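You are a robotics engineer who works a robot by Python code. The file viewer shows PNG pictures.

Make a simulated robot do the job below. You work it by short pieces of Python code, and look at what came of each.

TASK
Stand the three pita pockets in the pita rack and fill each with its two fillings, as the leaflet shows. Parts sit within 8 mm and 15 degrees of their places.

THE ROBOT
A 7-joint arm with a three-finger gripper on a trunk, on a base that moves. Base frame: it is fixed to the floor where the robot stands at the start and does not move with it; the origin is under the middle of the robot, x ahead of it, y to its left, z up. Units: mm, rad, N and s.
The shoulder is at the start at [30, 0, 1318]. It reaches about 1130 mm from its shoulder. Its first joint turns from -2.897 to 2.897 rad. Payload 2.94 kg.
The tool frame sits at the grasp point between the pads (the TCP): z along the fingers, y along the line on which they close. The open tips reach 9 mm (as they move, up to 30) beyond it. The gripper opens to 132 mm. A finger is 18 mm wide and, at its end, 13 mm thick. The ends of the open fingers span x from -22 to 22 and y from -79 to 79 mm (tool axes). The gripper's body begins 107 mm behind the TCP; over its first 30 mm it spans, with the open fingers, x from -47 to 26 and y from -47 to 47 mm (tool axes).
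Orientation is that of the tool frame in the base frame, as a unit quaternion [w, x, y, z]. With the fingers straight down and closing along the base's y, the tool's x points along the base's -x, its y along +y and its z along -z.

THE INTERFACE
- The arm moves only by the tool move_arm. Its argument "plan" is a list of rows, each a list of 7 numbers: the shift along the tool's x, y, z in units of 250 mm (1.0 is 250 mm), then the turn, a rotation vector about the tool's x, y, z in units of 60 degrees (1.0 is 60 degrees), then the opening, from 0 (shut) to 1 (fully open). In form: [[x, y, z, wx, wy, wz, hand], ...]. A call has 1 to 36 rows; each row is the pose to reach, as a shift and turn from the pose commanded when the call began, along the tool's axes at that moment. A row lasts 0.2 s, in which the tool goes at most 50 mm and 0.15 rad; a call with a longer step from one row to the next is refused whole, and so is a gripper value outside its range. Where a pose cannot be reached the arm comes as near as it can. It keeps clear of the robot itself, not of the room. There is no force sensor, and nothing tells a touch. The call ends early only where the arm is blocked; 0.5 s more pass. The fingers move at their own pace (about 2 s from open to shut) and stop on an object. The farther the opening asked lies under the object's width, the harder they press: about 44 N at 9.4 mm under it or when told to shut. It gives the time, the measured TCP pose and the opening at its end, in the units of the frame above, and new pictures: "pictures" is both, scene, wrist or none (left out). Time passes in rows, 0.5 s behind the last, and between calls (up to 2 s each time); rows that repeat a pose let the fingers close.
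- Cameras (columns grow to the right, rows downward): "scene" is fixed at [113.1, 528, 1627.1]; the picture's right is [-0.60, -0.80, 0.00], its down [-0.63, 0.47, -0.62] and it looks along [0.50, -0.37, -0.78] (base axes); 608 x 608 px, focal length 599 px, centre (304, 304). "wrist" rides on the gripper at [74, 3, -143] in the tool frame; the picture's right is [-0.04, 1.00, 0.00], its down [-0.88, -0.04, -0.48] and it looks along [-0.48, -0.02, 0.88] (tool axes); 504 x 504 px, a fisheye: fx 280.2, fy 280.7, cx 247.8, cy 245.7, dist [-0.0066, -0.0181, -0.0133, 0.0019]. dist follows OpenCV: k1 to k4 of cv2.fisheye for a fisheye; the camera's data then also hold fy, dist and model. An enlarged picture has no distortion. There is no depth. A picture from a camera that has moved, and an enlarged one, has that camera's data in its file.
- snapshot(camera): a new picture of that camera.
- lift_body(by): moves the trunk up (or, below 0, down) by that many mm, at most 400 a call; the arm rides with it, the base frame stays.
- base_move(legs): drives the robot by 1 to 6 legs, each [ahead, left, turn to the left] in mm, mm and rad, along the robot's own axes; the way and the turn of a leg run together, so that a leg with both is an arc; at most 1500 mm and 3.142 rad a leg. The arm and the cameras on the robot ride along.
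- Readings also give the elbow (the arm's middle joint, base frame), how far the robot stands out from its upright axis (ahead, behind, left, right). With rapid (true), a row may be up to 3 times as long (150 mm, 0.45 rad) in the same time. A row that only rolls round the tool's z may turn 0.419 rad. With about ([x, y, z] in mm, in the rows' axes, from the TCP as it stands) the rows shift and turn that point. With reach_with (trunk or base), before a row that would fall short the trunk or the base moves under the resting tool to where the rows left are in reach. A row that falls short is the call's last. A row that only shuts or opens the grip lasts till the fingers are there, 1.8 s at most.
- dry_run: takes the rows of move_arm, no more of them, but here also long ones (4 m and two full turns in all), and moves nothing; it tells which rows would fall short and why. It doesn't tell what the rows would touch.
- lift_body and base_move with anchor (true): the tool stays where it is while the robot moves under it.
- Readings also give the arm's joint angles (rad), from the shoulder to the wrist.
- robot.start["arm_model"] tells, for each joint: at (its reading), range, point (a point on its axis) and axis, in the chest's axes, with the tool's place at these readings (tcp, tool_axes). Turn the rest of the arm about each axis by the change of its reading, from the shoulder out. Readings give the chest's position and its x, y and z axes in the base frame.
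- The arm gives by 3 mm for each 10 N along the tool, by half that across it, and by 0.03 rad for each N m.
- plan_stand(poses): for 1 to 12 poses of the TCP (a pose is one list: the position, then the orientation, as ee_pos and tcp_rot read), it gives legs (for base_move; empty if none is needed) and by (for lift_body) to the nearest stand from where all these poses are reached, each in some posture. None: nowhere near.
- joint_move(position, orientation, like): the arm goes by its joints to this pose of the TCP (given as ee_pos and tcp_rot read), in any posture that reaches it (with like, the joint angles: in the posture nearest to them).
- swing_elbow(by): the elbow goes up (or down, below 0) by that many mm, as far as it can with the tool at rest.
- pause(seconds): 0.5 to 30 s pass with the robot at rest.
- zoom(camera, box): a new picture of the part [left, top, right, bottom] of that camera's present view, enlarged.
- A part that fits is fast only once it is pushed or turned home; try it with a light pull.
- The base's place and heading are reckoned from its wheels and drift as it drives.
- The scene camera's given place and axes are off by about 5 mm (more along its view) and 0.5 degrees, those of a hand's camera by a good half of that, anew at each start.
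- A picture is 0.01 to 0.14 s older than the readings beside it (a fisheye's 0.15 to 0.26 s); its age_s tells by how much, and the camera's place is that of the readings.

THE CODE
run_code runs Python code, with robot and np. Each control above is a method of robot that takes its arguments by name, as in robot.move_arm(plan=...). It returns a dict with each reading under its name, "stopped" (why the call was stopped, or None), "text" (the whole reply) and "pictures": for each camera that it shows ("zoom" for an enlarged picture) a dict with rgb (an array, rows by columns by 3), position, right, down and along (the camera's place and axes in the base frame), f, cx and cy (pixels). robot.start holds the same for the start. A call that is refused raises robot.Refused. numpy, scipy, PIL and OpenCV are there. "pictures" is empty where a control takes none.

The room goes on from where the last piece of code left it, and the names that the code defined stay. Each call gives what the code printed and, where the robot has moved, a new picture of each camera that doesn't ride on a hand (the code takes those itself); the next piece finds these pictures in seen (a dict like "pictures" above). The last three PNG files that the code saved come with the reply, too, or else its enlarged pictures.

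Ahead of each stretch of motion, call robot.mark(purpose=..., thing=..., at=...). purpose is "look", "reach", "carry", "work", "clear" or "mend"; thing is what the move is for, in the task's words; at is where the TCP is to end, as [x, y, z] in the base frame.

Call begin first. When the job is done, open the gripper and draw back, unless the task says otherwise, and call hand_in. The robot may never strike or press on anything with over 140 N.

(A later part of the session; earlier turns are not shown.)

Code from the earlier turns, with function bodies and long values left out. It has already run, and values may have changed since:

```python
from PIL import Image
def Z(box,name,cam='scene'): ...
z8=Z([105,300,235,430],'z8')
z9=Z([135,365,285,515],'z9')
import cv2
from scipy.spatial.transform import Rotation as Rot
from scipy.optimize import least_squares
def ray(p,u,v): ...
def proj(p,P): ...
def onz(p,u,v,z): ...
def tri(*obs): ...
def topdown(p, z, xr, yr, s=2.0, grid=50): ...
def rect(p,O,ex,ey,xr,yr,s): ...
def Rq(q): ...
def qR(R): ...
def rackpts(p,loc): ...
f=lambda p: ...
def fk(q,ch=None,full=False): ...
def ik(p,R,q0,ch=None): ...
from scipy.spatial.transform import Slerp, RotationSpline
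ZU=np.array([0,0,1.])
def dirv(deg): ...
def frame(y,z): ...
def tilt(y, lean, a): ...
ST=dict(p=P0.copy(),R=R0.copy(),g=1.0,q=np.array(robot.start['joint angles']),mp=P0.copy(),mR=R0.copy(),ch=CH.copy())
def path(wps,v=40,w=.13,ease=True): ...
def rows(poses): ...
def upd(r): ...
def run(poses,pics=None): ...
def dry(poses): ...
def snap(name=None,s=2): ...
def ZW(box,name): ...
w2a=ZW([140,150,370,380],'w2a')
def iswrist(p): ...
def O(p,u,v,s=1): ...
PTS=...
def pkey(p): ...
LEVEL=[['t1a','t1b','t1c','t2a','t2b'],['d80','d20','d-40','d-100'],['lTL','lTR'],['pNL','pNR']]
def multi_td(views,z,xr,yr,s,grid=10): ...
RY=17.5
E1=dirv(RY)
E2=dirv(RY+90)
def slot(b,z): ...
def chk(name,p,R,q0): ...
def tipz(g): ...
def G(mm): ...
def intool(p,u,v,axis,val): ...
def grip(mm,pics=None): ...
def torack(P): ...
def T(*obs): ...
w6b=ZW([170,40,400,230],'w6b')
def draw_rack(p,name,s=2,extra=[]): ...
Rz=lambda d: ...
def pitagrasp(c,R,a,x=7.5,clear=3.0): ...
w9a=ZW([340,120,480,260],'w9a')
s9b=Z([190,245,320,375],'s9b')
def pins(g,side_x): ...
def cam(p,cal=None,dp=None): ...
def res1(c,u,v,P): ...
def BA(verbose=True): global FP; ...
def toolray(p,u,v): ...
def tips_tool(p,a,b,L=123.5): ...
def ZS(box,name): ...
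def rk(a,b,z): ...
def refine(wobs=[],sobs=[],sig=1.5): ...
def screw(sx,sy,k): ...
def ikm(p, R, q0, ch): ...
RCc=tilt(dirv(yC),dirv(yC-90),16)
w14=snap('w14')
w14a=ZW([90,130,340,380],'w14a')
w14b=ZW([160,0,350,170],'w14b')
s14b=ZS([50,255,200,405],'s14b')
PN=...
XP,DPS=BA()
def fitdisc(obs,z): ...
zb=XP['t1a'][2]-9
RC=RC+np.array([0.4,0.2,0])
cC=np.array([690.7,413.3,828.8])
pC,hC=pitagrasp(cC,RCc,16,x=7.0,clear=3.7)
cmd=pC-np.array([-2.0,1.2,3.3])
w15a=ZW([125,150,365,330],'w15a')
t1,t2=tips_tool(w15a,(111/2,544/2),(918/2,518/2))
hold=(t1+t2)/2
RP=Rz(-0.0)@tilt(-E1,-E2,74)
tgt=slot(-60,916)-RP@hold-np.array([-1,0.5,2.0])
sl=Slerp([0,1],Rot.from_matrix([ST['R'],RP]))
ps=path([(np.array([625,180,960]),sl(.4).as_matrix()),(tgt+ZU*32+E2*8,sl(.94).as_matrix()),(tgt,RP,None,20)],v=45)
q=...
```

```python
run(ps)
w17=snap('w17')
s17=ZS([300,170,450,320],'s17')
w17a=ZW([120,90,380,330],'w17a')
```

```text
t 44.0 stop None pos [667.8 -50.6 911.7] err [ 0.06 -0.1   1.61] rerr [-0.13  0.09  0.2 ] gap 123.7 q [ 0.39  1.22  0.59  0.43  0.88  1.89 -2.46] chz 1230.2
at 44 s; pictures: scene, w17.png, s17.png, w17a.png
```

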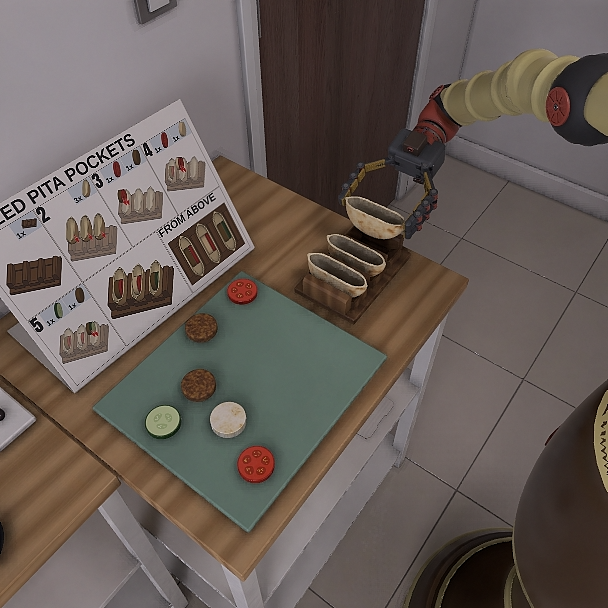

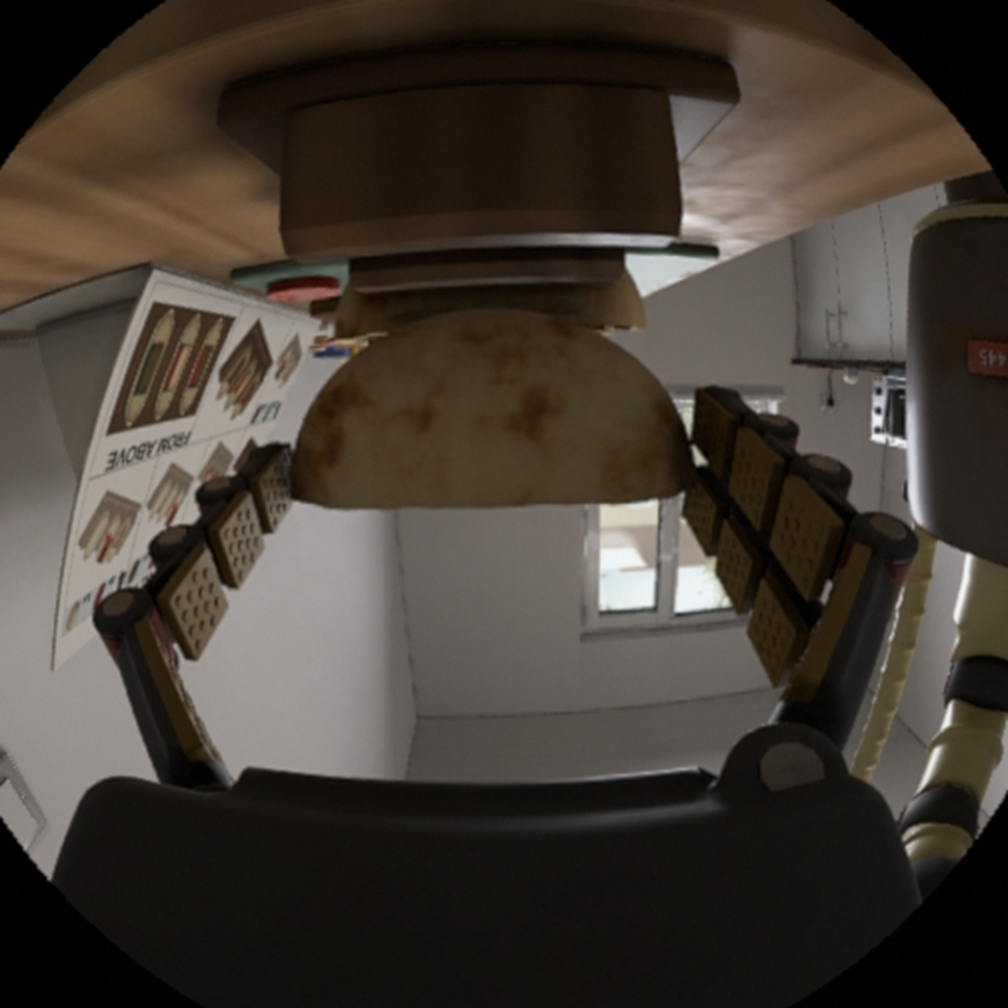

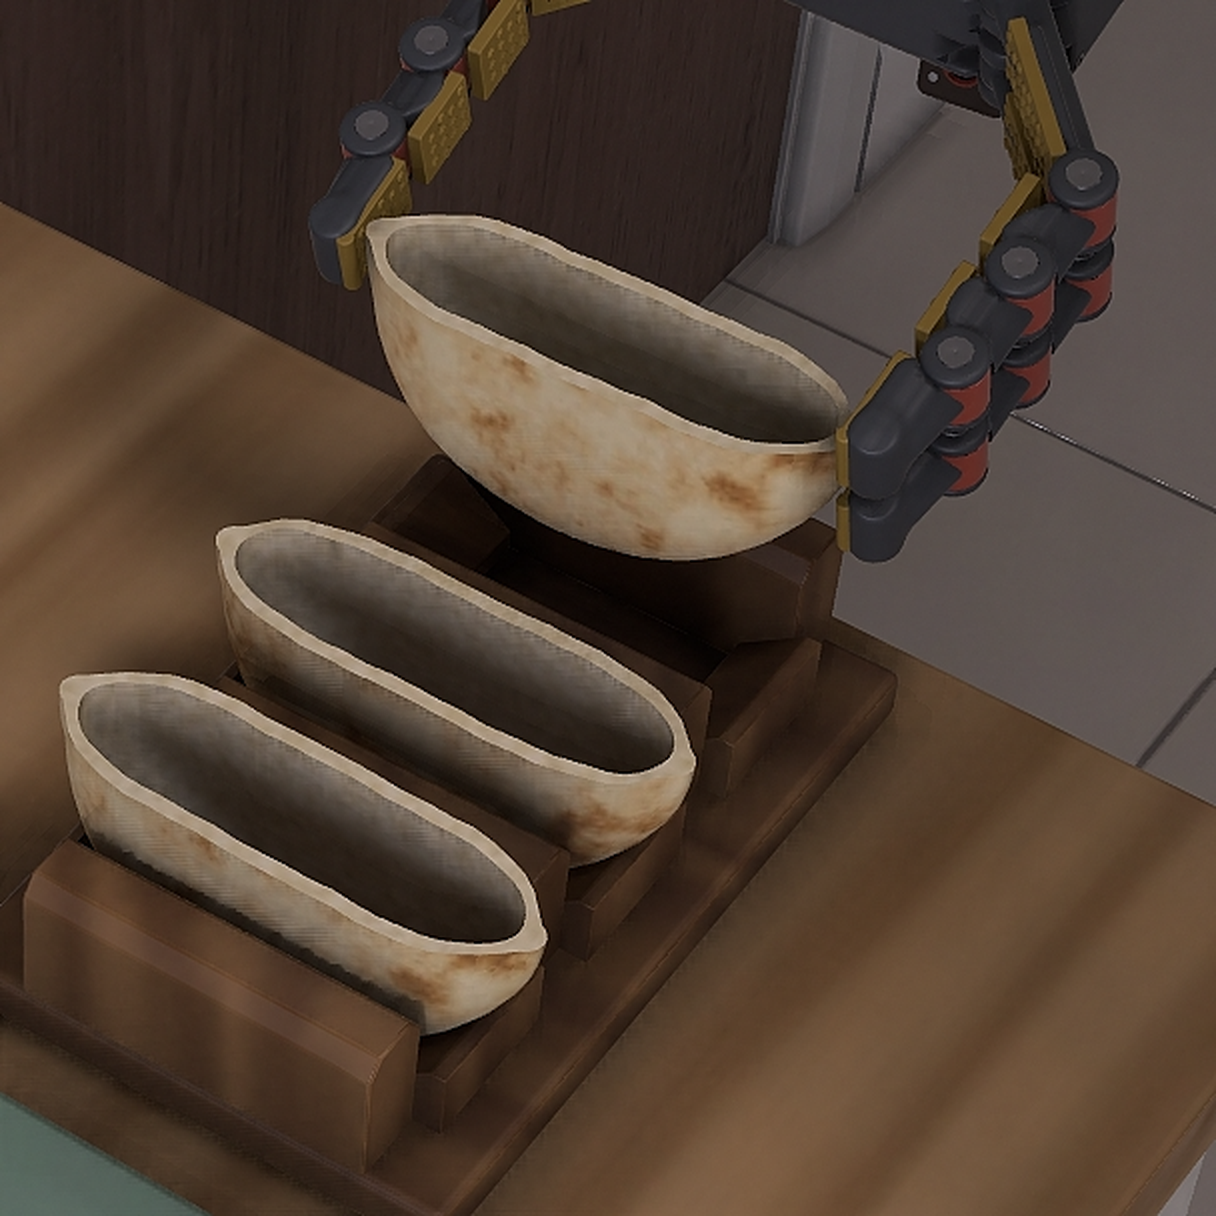

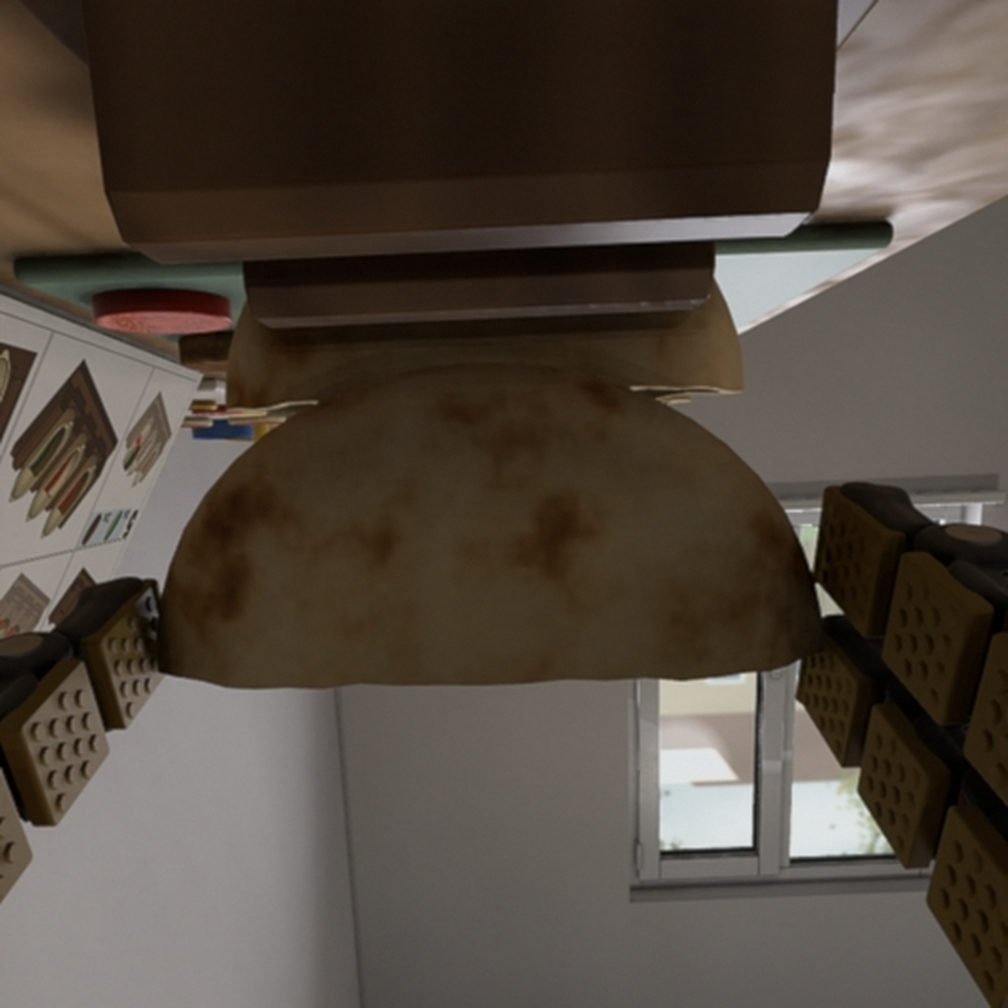

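```python
def pin(g,sd,k,sx=1):
    dy0=FP[11]-35.9;dz0=FP[14]+109.65;L=np.hypot(dy0,dz0);dy=dy0-(132.3-g)/2;dz=np.sqrt(L*L-dy*dy)
    return [sx*(FP[10]+(FP[9] if sd>0 else 0)),sd*(FP[11+k]-(132.3-g)/2),FP[14+k]+dz-dz0]
g=123.7
tp,tR=refine([(XP['d-100'],O(w17a,831,160,2)),(XP['d-100']+E1*90,O(w17a,104,192,2)),(XP['lTR'],O(w17,106,435,2)),(XP['lBR'],O(w17,153,304,2))],
 [(pin(g,1,0,-1),O(s17,1084,173,2)),(pin(g,1,1,-1),O(s17,1020,262,2)),(pin(g,1,2,-1),O(s17,955,351,2)),(pin(g,-1,1,-1),O(s17,430,40,2)),(pin(g,-1,2,-1),O(s17,371,123,2))])
t1,t2=tips_tool(w17a,(160/2,672/2),(822/2,650/2));print(t1,t2)
for t in(t1,t2):print(torack(tp+tR@t))
X,e_=T(O(s17,366,227,2),O(w17a,160,672,2));print(torack(X),e_)
for a_,b_ in [((695,764),(744,390)),((216,533),(226,404))]:
    X,e_=T(O(s17,*a_,2),O(w17a,*b_,2));print('P2',torack(X),e_)
```

```text
dp [-1.21  0.71 -0.97] [ 0.01 -0.05 -0.11] res [0.28 1.66 1.79 2.02 0.7  0.75 0.22 2.04 1.22]
[ -6.53 -61.54   5.47] [-6.65 61.96  5.47]
[ 61.71 -57.4  915.42]
[-61.79 -57.56 915.68]
[ 61.61 -56.48 915.09] [0.7, 0.7]
P2 [-61.44  -1.44 864.96] [0.3, 0.3]
P2 [ 61.9   -0.88 863.41] [0.5, 0.5]
at 44 s; pictures: none, as the robot has not moved
```

```python
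p1=ST['p']-E2*3.2
run(path([(p1-ZU*18,ST['R']),(p1-ZU*47.5,ST['R'],None,12)],v=18))
w18=snap('w18')
s18=ZS([295,185,445,335],'s18')
```

```text
t 46.1 stop None pos [668.  -52.8 865.2] err [-0.7   0.75  2.61] rerr [-0.13  0.09  0.2 ] gap 123.7 q [ 0.4   1.37  0.52  0.36  0.88  1.89 -2.47] chz 1230.3
at 46 s; pictures: scene, w18.png, s18.png
```

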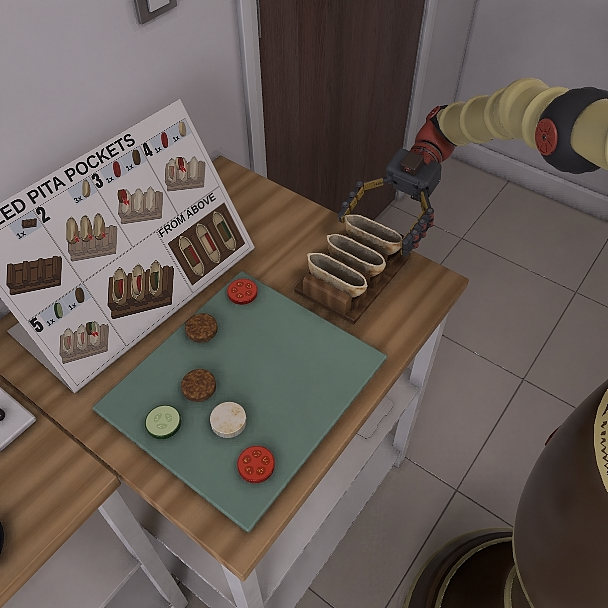

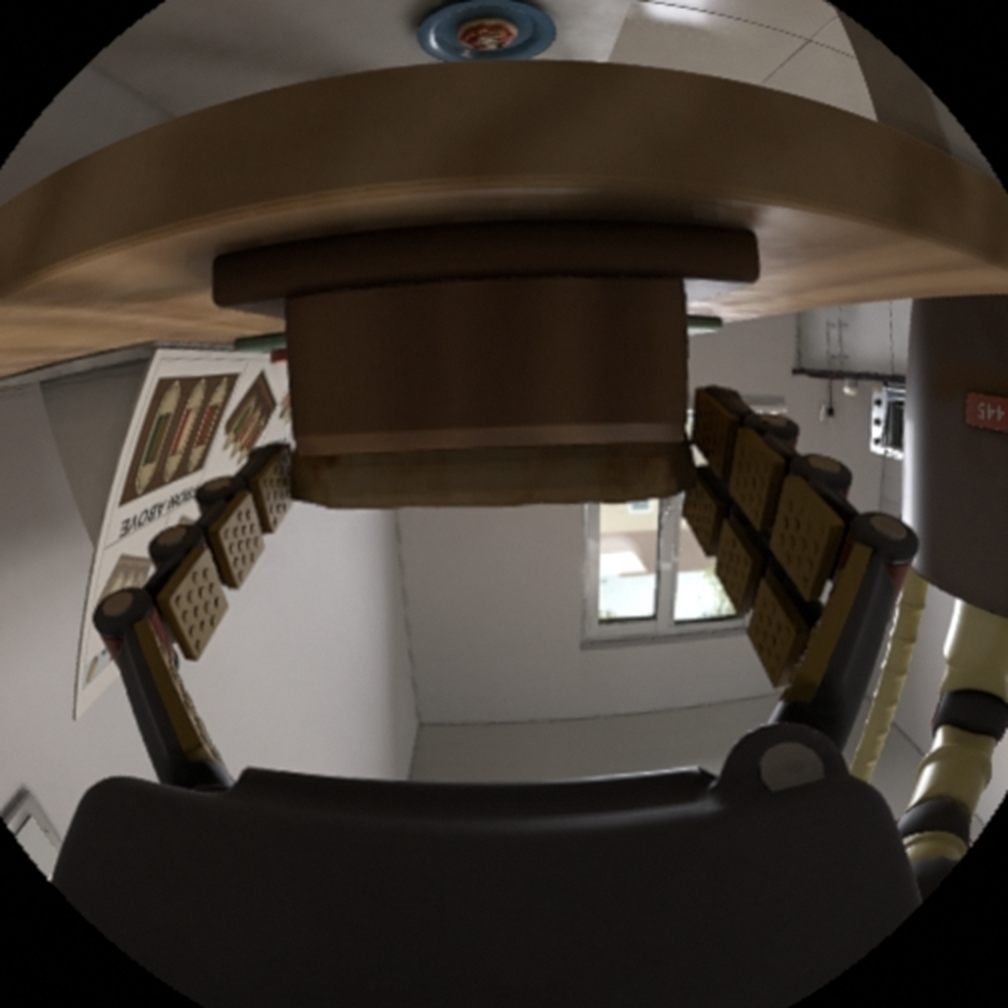

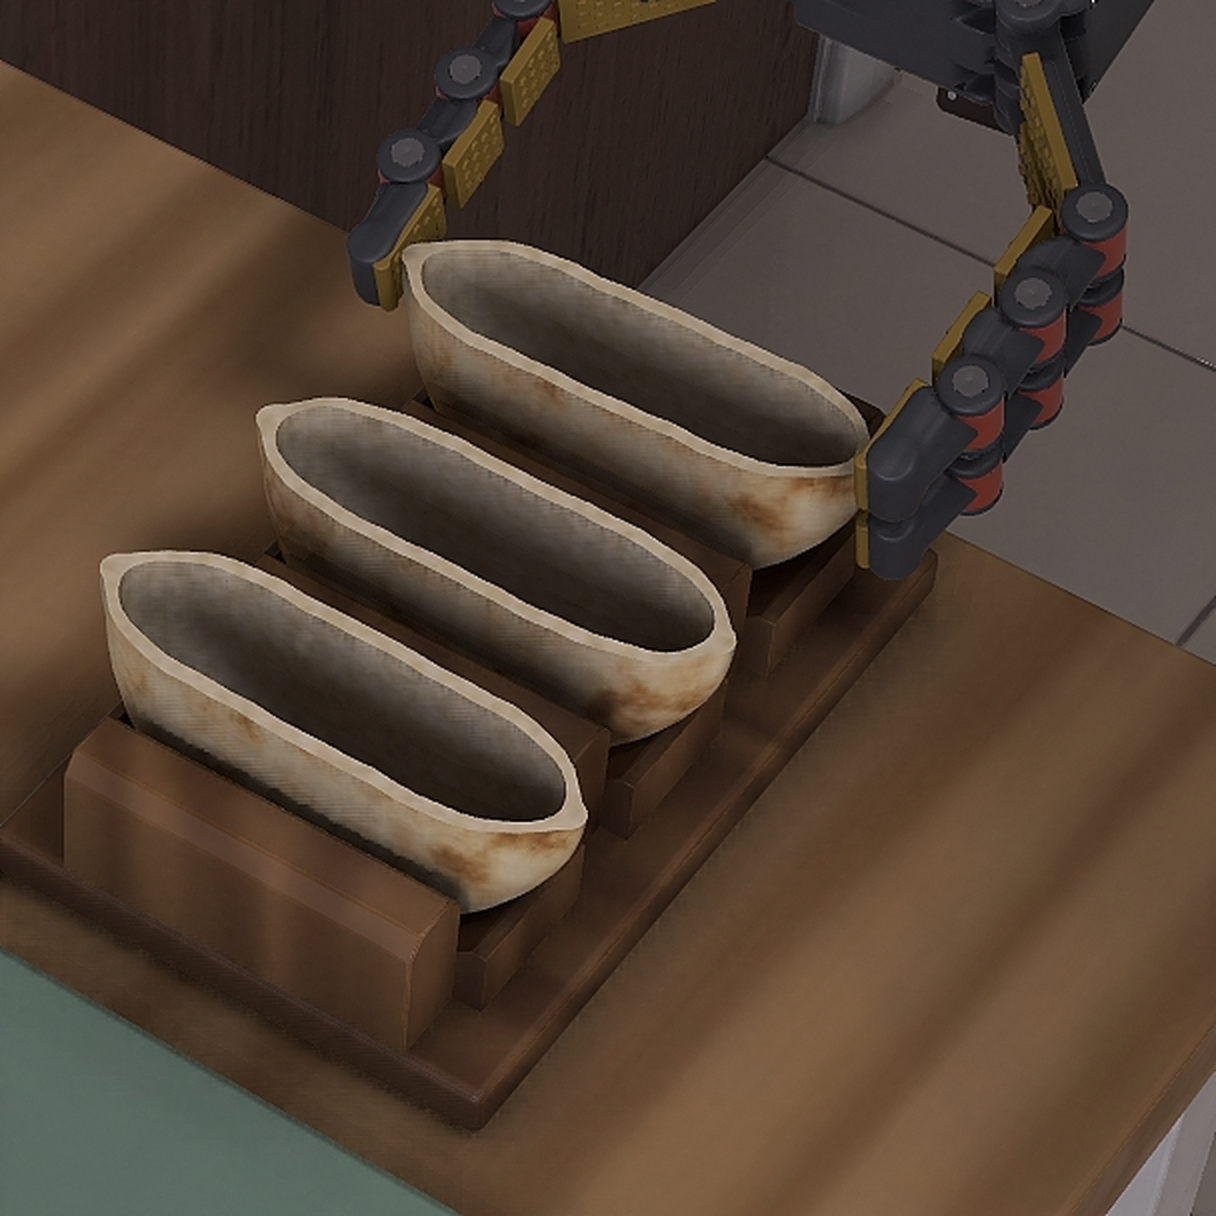

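```python
robot.mark(purpose='clear',thing='pita pocket',at=list(map(float,ST['p']+ZU*55-E2*10)))
p0=ST['p'].copy();R0_=ST['R'].copy()
run([(p0,R0_,1.0)])
s19=ZS([295,200,415,320],'s19')
zb=810.05
def chamb(obs,z): return np.mean([onz(cam(p),u,v,z) for p,u,v in obs],0)
T2=chamb([O(s9b,*a,2) for a in[(467,367),(550,383),(549,452),(464,474),(415,422)]],zb+9);T1=chamb([O(w9a,*a,2) for a in[(292,553),(360,473),(364,579),(291,486),(404,529)]],zb+9)
print(T1,T2,fitdisc([O(s9b,*a,2) for a in[(497,316),(349,422),(631,416),(480,528),(392,343),(595,346),(590,495),(388,497)]],zb+8.5))
RT=tilt(dirv(62),dirv(0),0)
hov=np.r_[T2[:2],zb+29+2+55]
Rmid=tilt(dirv(RY+135),-E2,35)
ps=path([(p0+ZU*50-E2*8,R0_,1,25),(np.array([668,50,975]),Rmid,G(100)),(hov,RT,G(72))],v=45)
dry(ps)
q=ST['q']
for p,R,g in ps[::3]+[ps[-1]]:
    q,e_=ikm(p,R,q,ST['ch']);print(p,q,e_,'cam',torack(p+R@[76,4,-148]),'low',min((p+R@np.array([x,y*(g*66+13),tipz(g*132)]))[2] for x in(-22,22) for y in(-1,1)).round())
```

```text
t 47.1 stop None pos [665.9 -54.1 865.6] err [-2.8  -0.55  3.01] rerr [-0.02  0.12  0.31] gap 132.4 q [ 0.4   1.37  0.51  0.36  0.88  1.89 -2.46] chz 1230.2
[439.74 368.05 819.05] [725.19 204.83 819.05] (array([725.49, 204.5 ,  26.84]), 1.04)
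24 every row is in reach
[669.58 -57.21 878.31] [ 0.4   1.51  0.05  0.76  0.86  1.84 -2.53] 0.0 cam [  -3.17 -235.66  846.04] low 855.0
[670.77 -52.28 932.7 ] [ 0.39  1.27  0.08  1.01  0.82  1.67 -2.43] 0.0 cam [ -16.71 -233.06  923.96] low 899.0
[669.04  -1.37 963.53] [ 0.29  0.94  0.25  1.21  0.75  1.36 -2.12] 0.0 cam [ -25.94 -174.28 1005.23] low 917.0
[668.01  51.75 975.  ] [ 0.14  0.81  0.22  1.36  0.61  1.12 -1.68] 0.0 cam [ -20.79  -97.8  1064.81] low 924.0
[671.72  90.28 972.71] [ 0.06  0.7   0.28  1.45  0.64  0.91 -1.29] 0.0 cam [ -35.05  -27.46 1081.77] low 923.0
[681.5  126.74 964.11] [-0.05  0.65  0.32  1.47  0.55  0.74 -0.78] 0.0 cam [ -27.71   48.63 1090.8 ] low 919.0
[696.29 160.59 946.2 ] [-0.16  0.67  0.34  1.4   0.33  0.66 -0.14] 0.0 cam [   1.97  123.69 1086.26] low 908.0
[715.03 191.28 915.97] [-0.25  0.79  0.33  1.25  0.08  0.73  0.51] 0.0 cam [  52.02  190.47 1063.14] low 885.0
[725.19 204.83 896.05] [-0.29  0.88  0.31  1.14 -0.    0.81  0.78] 0.0 cam [  82.24  217.76 1044.05] low 868.0
at 47 s; pictures: scene, s19.png
```

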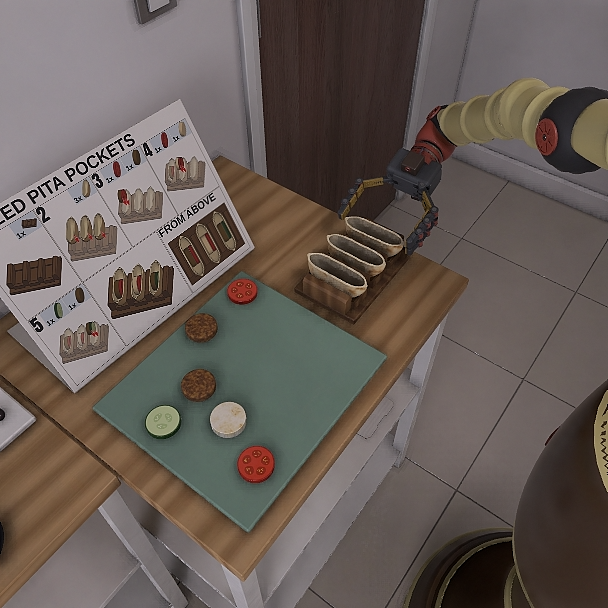

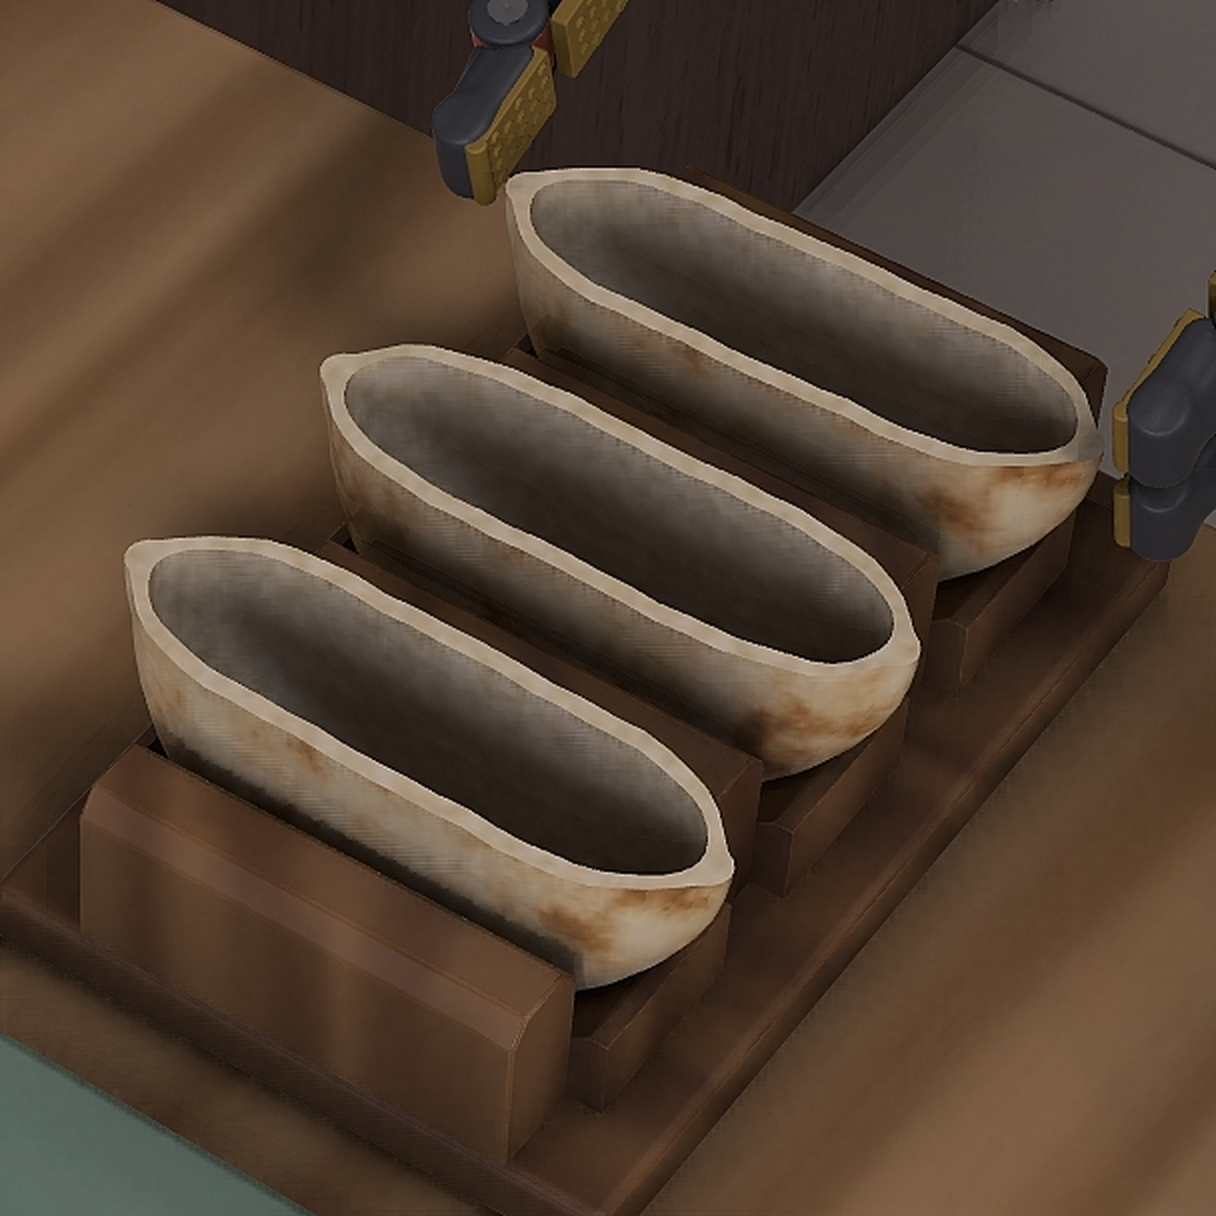

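```python
robot.mark(purpose='reach',thing='tomato slice',at=[725.2,204.8,841])
run(ps)
w20=snap('w20')
w20a=ZW([150,170,350,370],'w20a')
s20=ZS([185,205,305,325],'s20')
```

```text
t 53.1 stop None pos [722.7 204.5 897.6] err [-2.49 -0.33  1.55] rerr [-0.14 -0.08  0.12] gap 71.3 q [-0.29  0.7   0.65  0.92 -0.    0.87  0.78] chz 1224.9
at 53 s; pictures: scene, w20.png, w20a.png, s20.png
```

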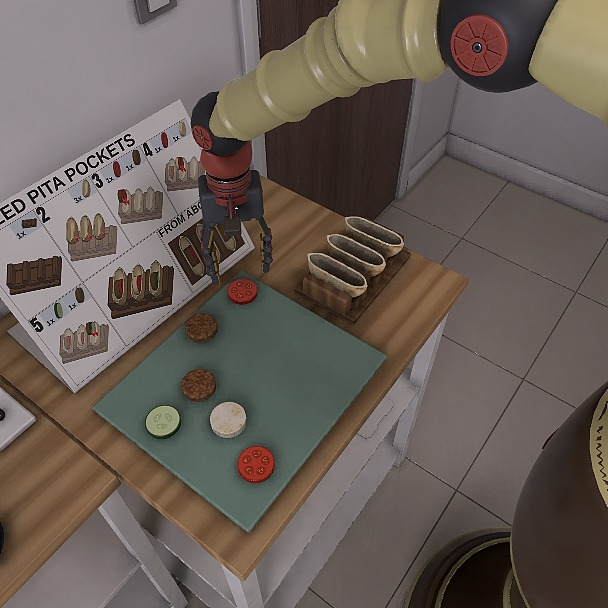

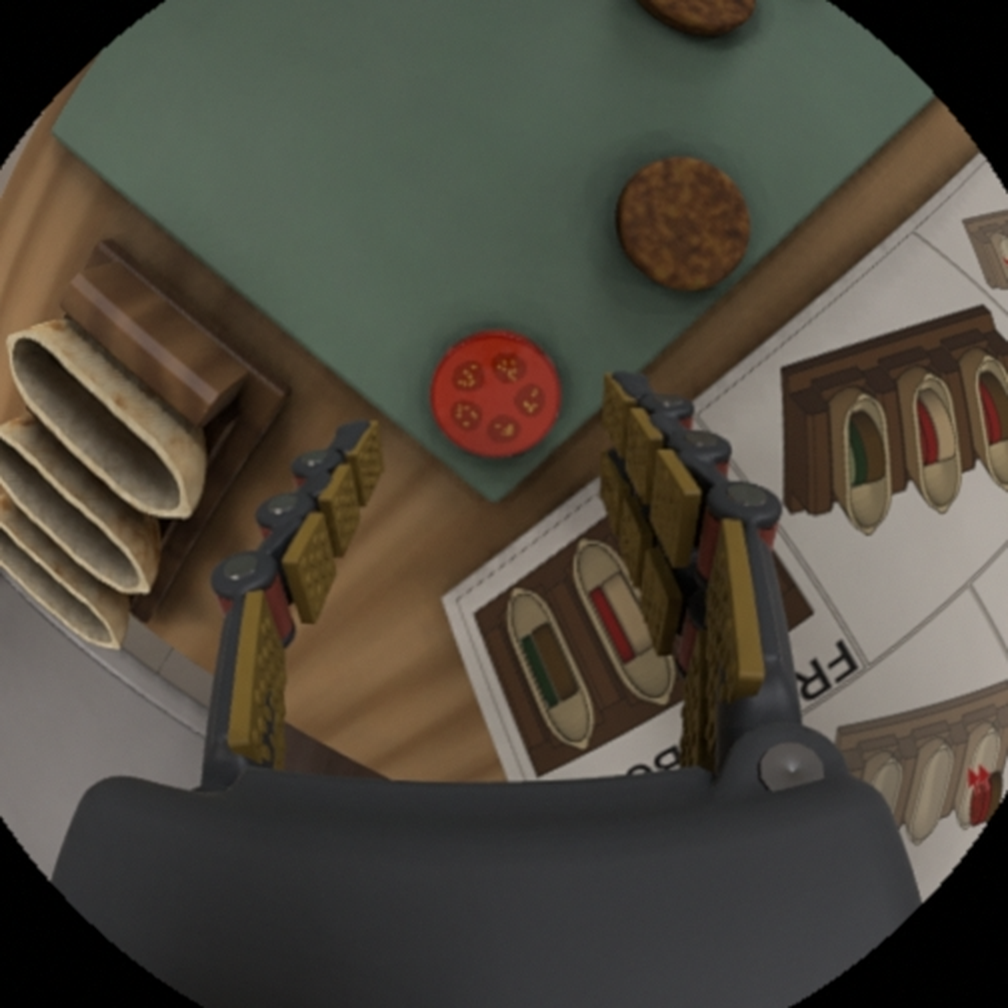

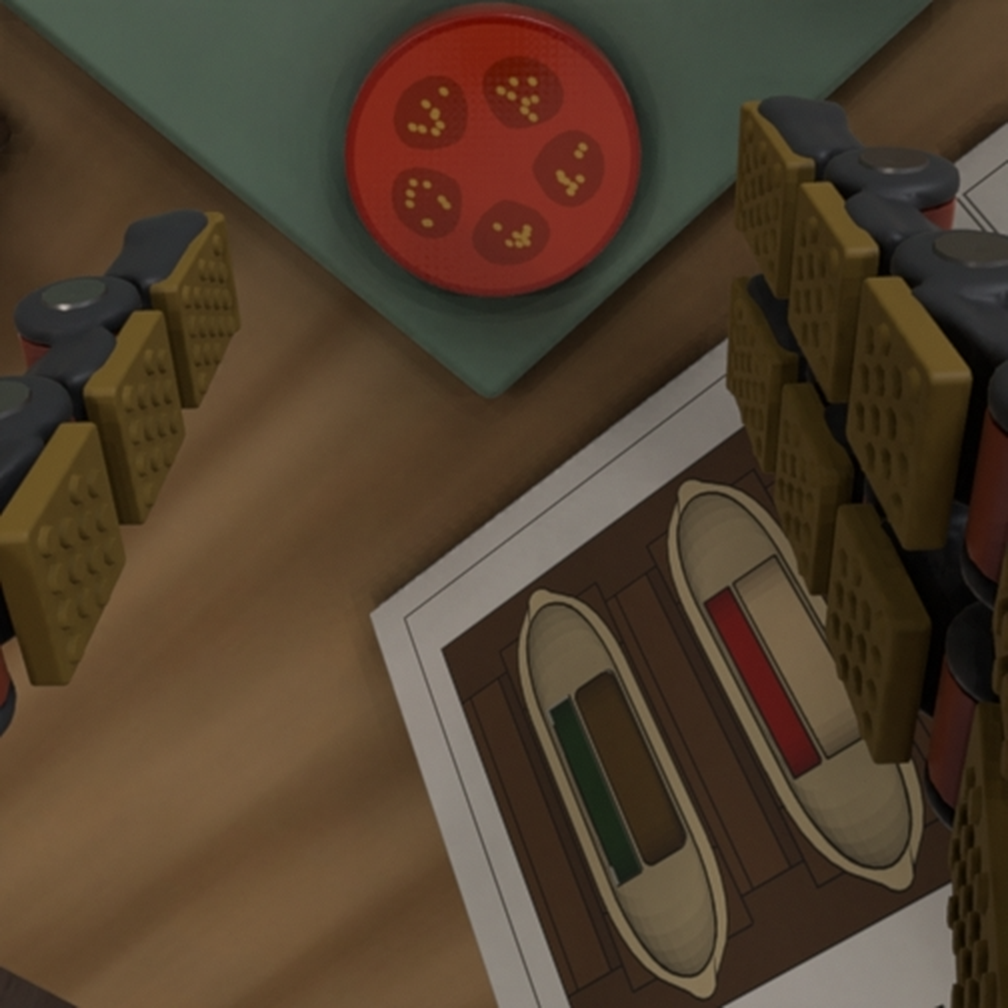

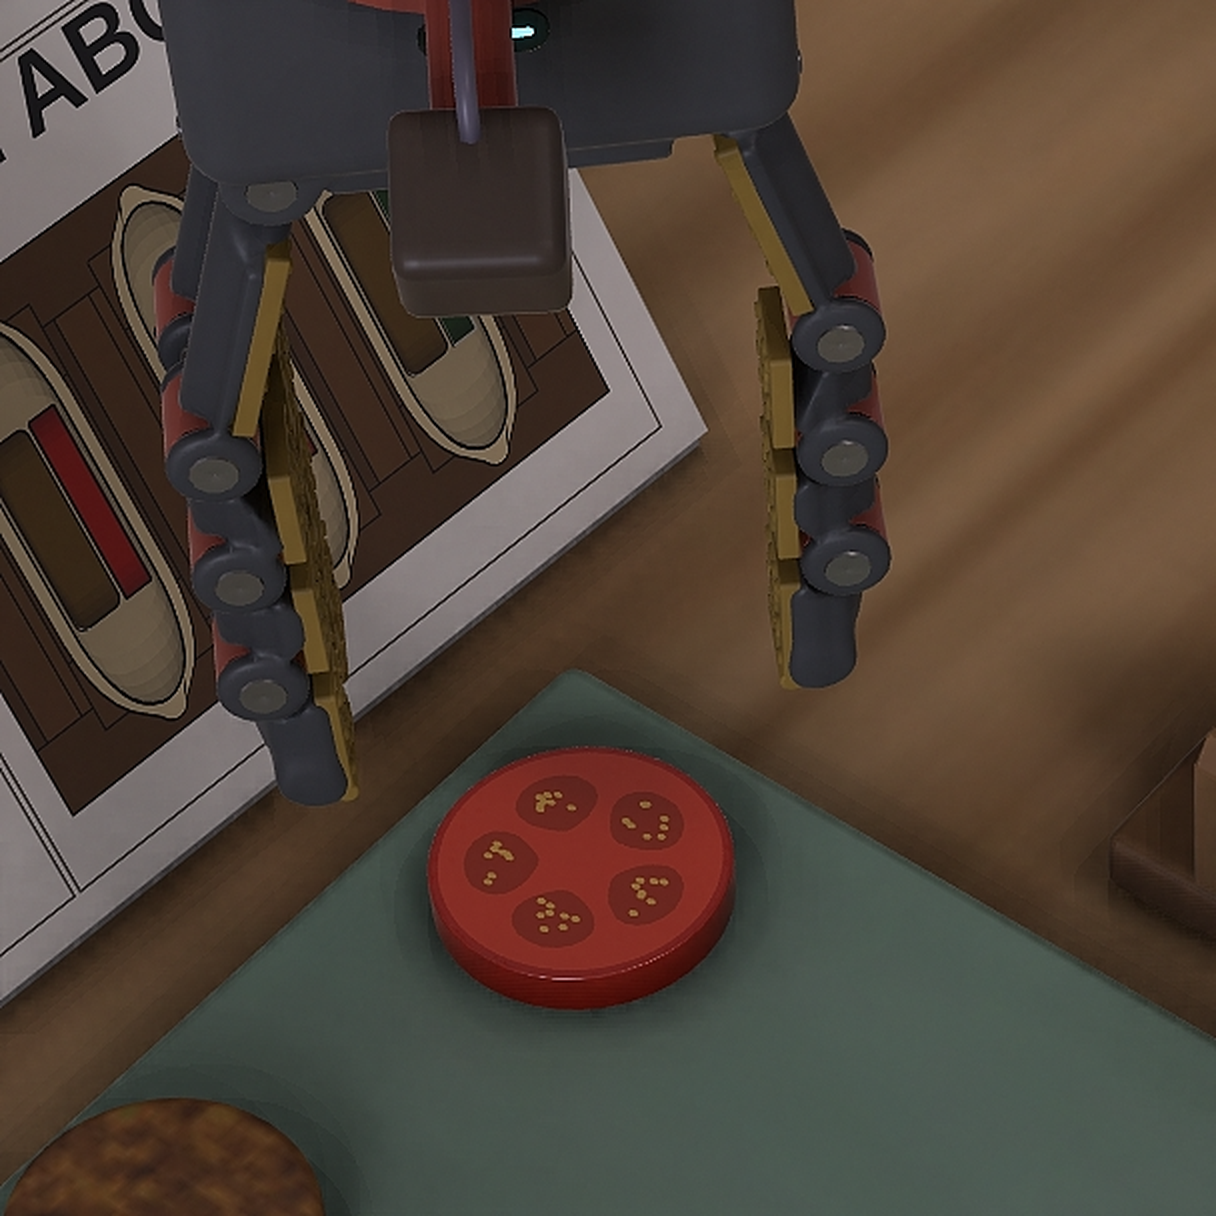

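```python
g=71.3
tp,tR=refine([(XP['lBR'],O(w20a,442,649,2)),(XP['lfr'],O(w20a,405,617,2)),(XP['t2a'],O(w20a,431,112,2)),(XP['t2b'],O(w20a,523,92,2)),(XP['l3b'],O(w20,781,369,2)),(XP['l3a'],O(w20,984,306,2))],
 [(pin(g,1,0),O(s20,213,474,2)),(pin(g,1,1),O(s20,239,587,2)),(pin(g,1,2),O(s20,263,695,2)),(pin(g,-1,0),O(s20,841,342,2)),(pin(g,-1,1),O(s20,844,457,2)),(pin(g,-1,2),O(s20,848,567,2))])
print('true-cmd',tp-ST['p'])
cs=[T(O(s20,*a,2),O(w20a,*b,2))[0] for a,b in[((646,894),(431,112)),((553,919),(523,92)),((501,862),(569,168)),((557,802),(511,232)),((646,820),(427,203))]]
print(np.array(cs),np.mean(cs,0));T2=np.mean(cs,0)
w20b=ZW([290,60,395,165],'w20b');w20c=ZW([0,150,130,335],'w20c')
s20b=ZS([165,290,240,365],'s20b')
```

```text
dp [-0.72  0.57  0.82] [ 0.07 -0.02  0.  ] res [0.67 0.22 0.58 0.6  0.94 0.14 0.72 0.49 1.18 0.91 0.52 1.1 ]
true-cmd [-3.21  0.24  2.37]
[[711.59 199.97 819.15]
 [716.76 215.91 818.91]
 [733.08 216.2  819.1 ]
 [738.38 200.99 819.7 ]
 [725.89 190.39 819.01]] [725.14 204.69 819.17]
at 53 s; pictures: w20b.png, w20c.png, s20b.png
```

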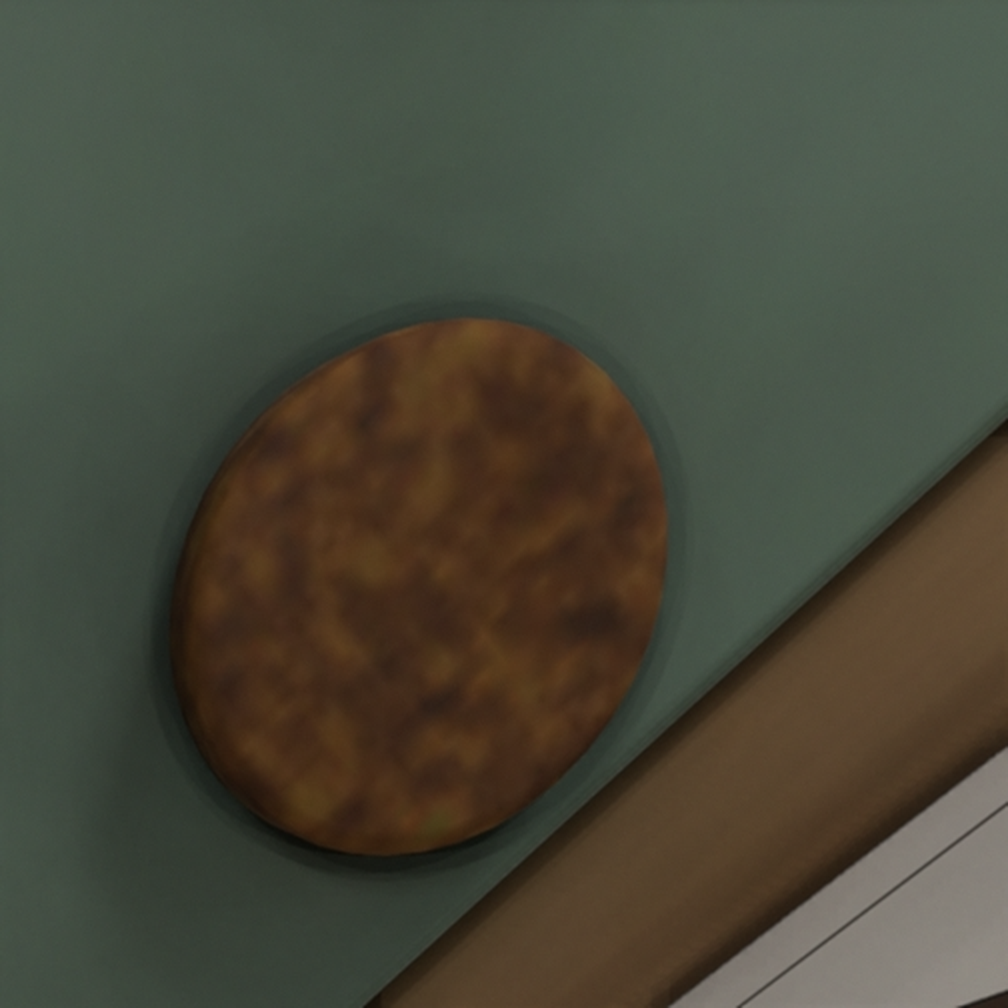

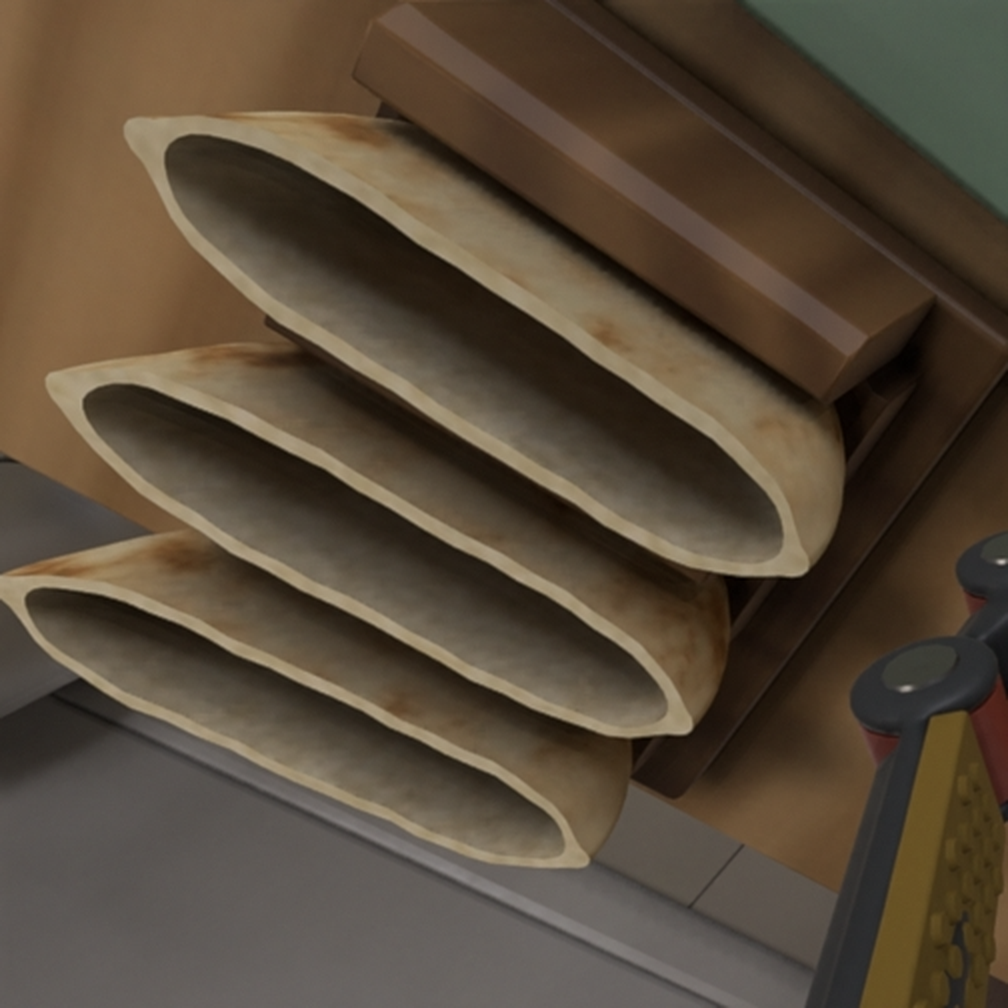

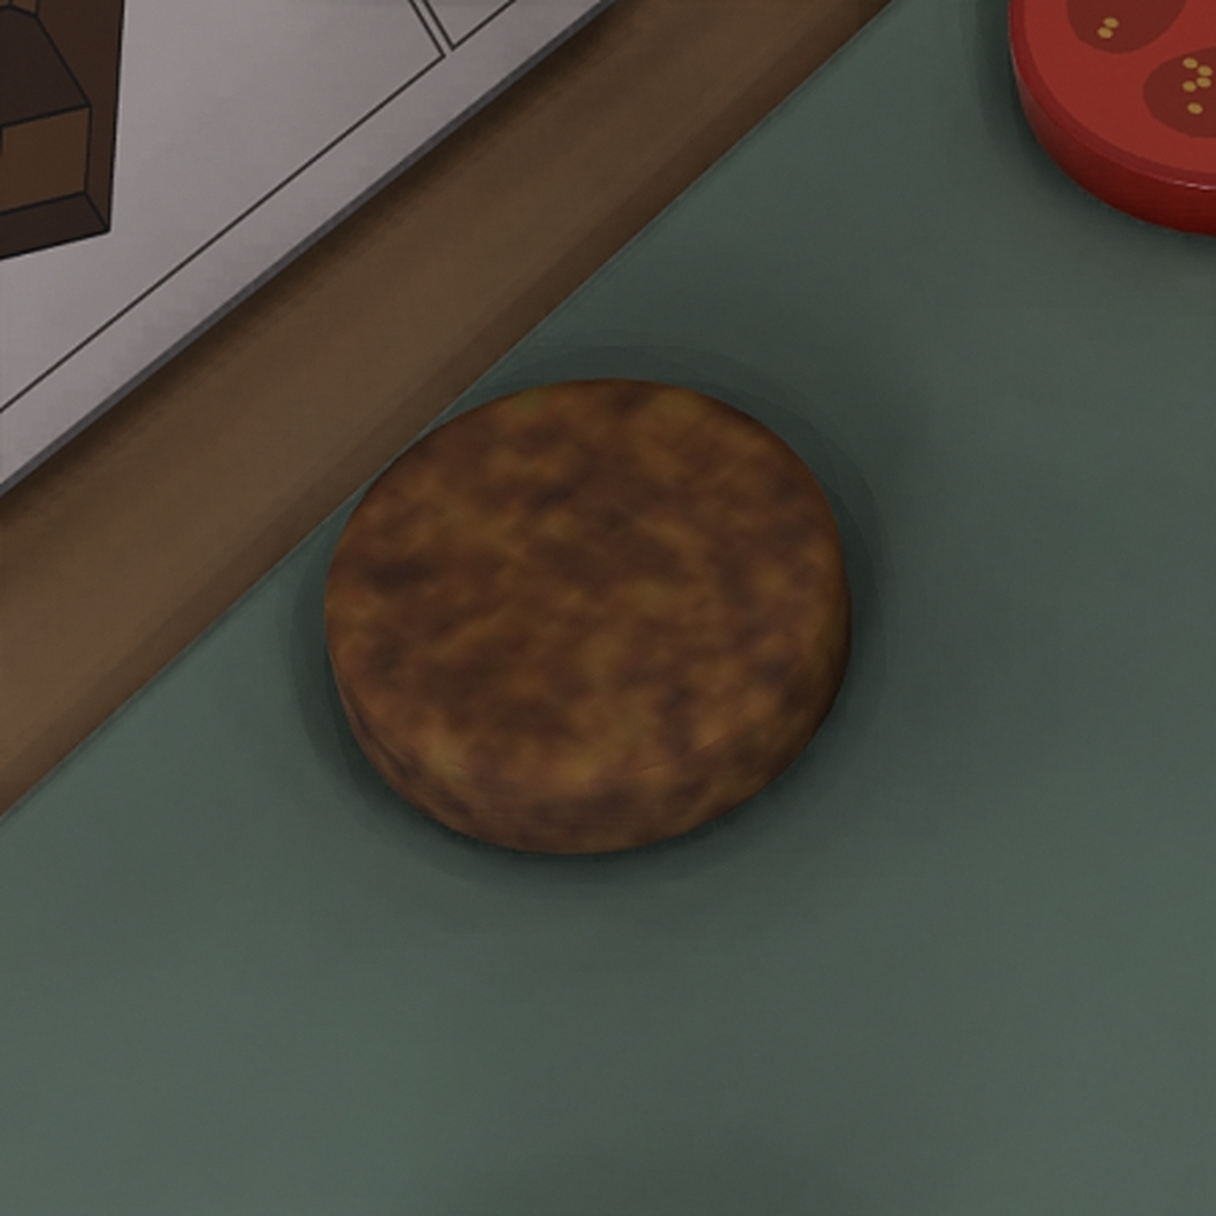

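```python
def raycyl(o,d,c,ax,R,h,r):
    # signed miss distance of a ray to a rounded cylinder (centre c, axis ax)
    t=(c-o)@d+np.linspace(-45,45,361);P=o+t[:,None]*d-c;z=P@ax;rho=np.linalg.norm(P-z[:,None]*ax,axis=1)
    a=rho-(R-r);b=np.abs(z)-(h/2-r);sd=np.hypot(np.maximum(a,0),np.maximum(b,0))+np.minimum(np.maximum(a,b),0)-r
    return sd.min()
def fitflat(obs,c0,h,r,z0=None):
    z0=zb if z0 is None else z0
    rays=[ray(cam(p),u,v) for p,u,v in obs]
    s=least_squares(lambda x:[raycyl(o,d,np.r_[x[:2],z0+h/2],ZU,x[2],h,r) for o,d in rays],np.r_[c0[:2],27.],diff_step=1e-4);print(s.x,s.fun);return s.x
oa=[O(s20b,*a,2) for a in[(610,378),(325,605),(851,615),(575,854),(400,455),(780,435),(770,785),(392,790)]]
ob=[O(w20b,*a,2) for a in[(470,318),(667,530),(385,855),(169,630),(280,400),(605,373),(570,765),(230,790)]]
fitflat(oa,[698,306],15,2.5);fitflat(ob,[698,306],15,2.5);F1=fitflat(oa+ob,[698,306],15,2.5)
for n,a,b in [('1n',(734,873),(124,121)),('1f',(126,547),(808,573)),('2n',(920,656),(46,376)),('2f',(321,361),(692,731)),('3f',(507,180),(589,863))]:
    X,e_=T(O(s19,*a,2),O(w20c,*b,2));print(n,torack(X),e_)
def tdrack(p,z,ar=(-75,75),br=(-90,90),s=5):
    im=np.ascontiguousarray(rect(cam(p),RC+ZU*z,-E2,E1,(-br[1],-br[0]),ar,s))
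    for b in(60,0,-60):
        for o_ in(-14.5,0,14.5): c=int((br[1]-b-o_)*s);cv2.line(im,(c,0),(c,im.shape[0]),(0,255,0),1)
    cv2.line(im,(0,int(ar[1]*s)),(im.shape[1],int(ar[1]*s)),(0,255,0),1);return im
Image.fromarray(np.hstack([tdrack(s19,865.5,s=4),tdrack(w20c,865.5,s=4)])).save('m1.png')
```

```text
[697.41 305.99  26.77] [-0.05 -0.05 -0.09 -0.1  -0.03  0.14  0.04  0.13]
[697.32 305.51  26.62] [ 0.14  0.04  0.18  0.11 -0.27  0.08 -0.24 -0.05]
[697.4  305.75  26.69] [-0.1   0.23 -0.23  0.07  0.1  -0.01  0.06  0.43  0.01 -0.26  0.17  0.29 -0.24 -0.18 -0.45  0.08]
1n [-61.89  59.46 863.56] [0.6, 0.6]
1f [ 62.47  58.95 867.43] [0.3, 0.3]
2n [-62.47  -0.26 864.76] [0.3, 0.3]
2f [ 61.81  -0.33 865.14] [0.2, 0.2]
3f [ 60.36 -59.01 865.05] [0.1, 0.1]
at 53 s; pictures: m1.png
```

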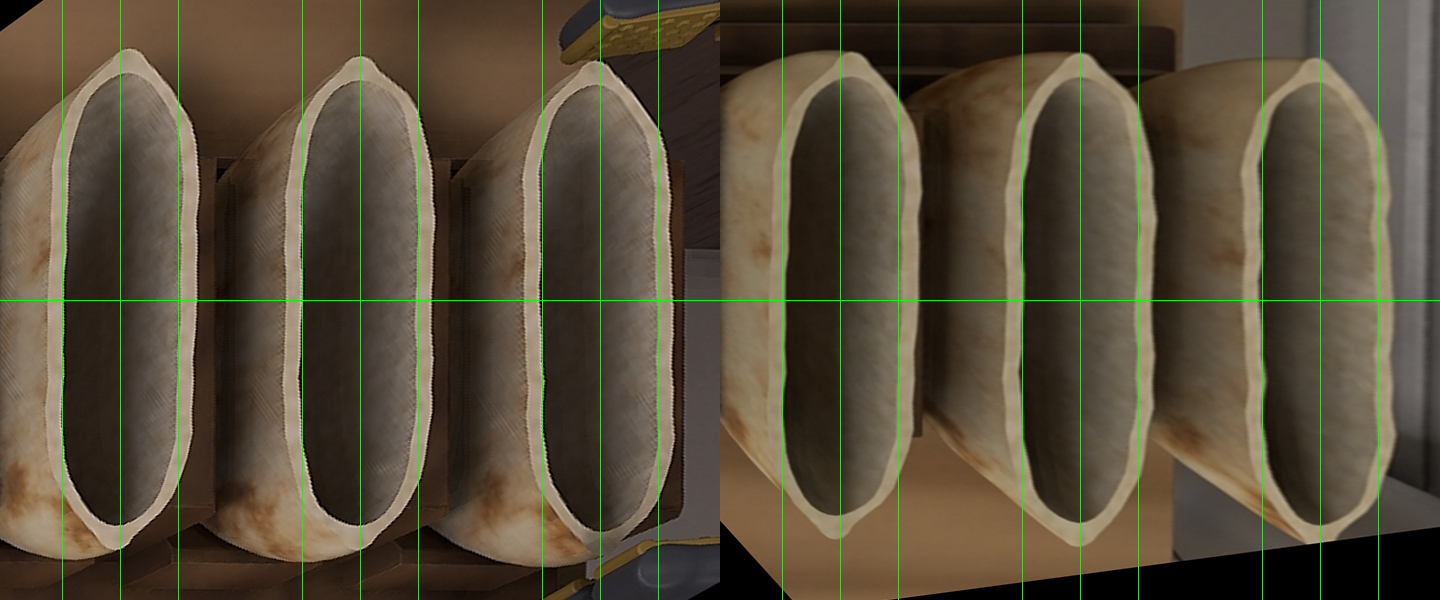

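```python
cmd=np.array([725.1,204.7,zb+29+2.2])-np.array([-2.8,0.3,2.3])
run(path([(cmd+ZU*16,RT),(cmd,RT,None,12)],v=25))
w21=snap();w21a=ZW([160,140,340,320],'w21a');s21=ZS([190,220,300,330],'s21')
```

```text
t 54.2 stop None pos [725.4 205.1 840.6] err [-2.5   0.7   1.65] rerr [-0.11  0.03  0.12] gap 71.3 q [-0.29  0.8   0.65  0.87 -0.    0.81  0.78] chz 1224.9
at 54 s; pictures: scene, w21a.png, s21.png
```

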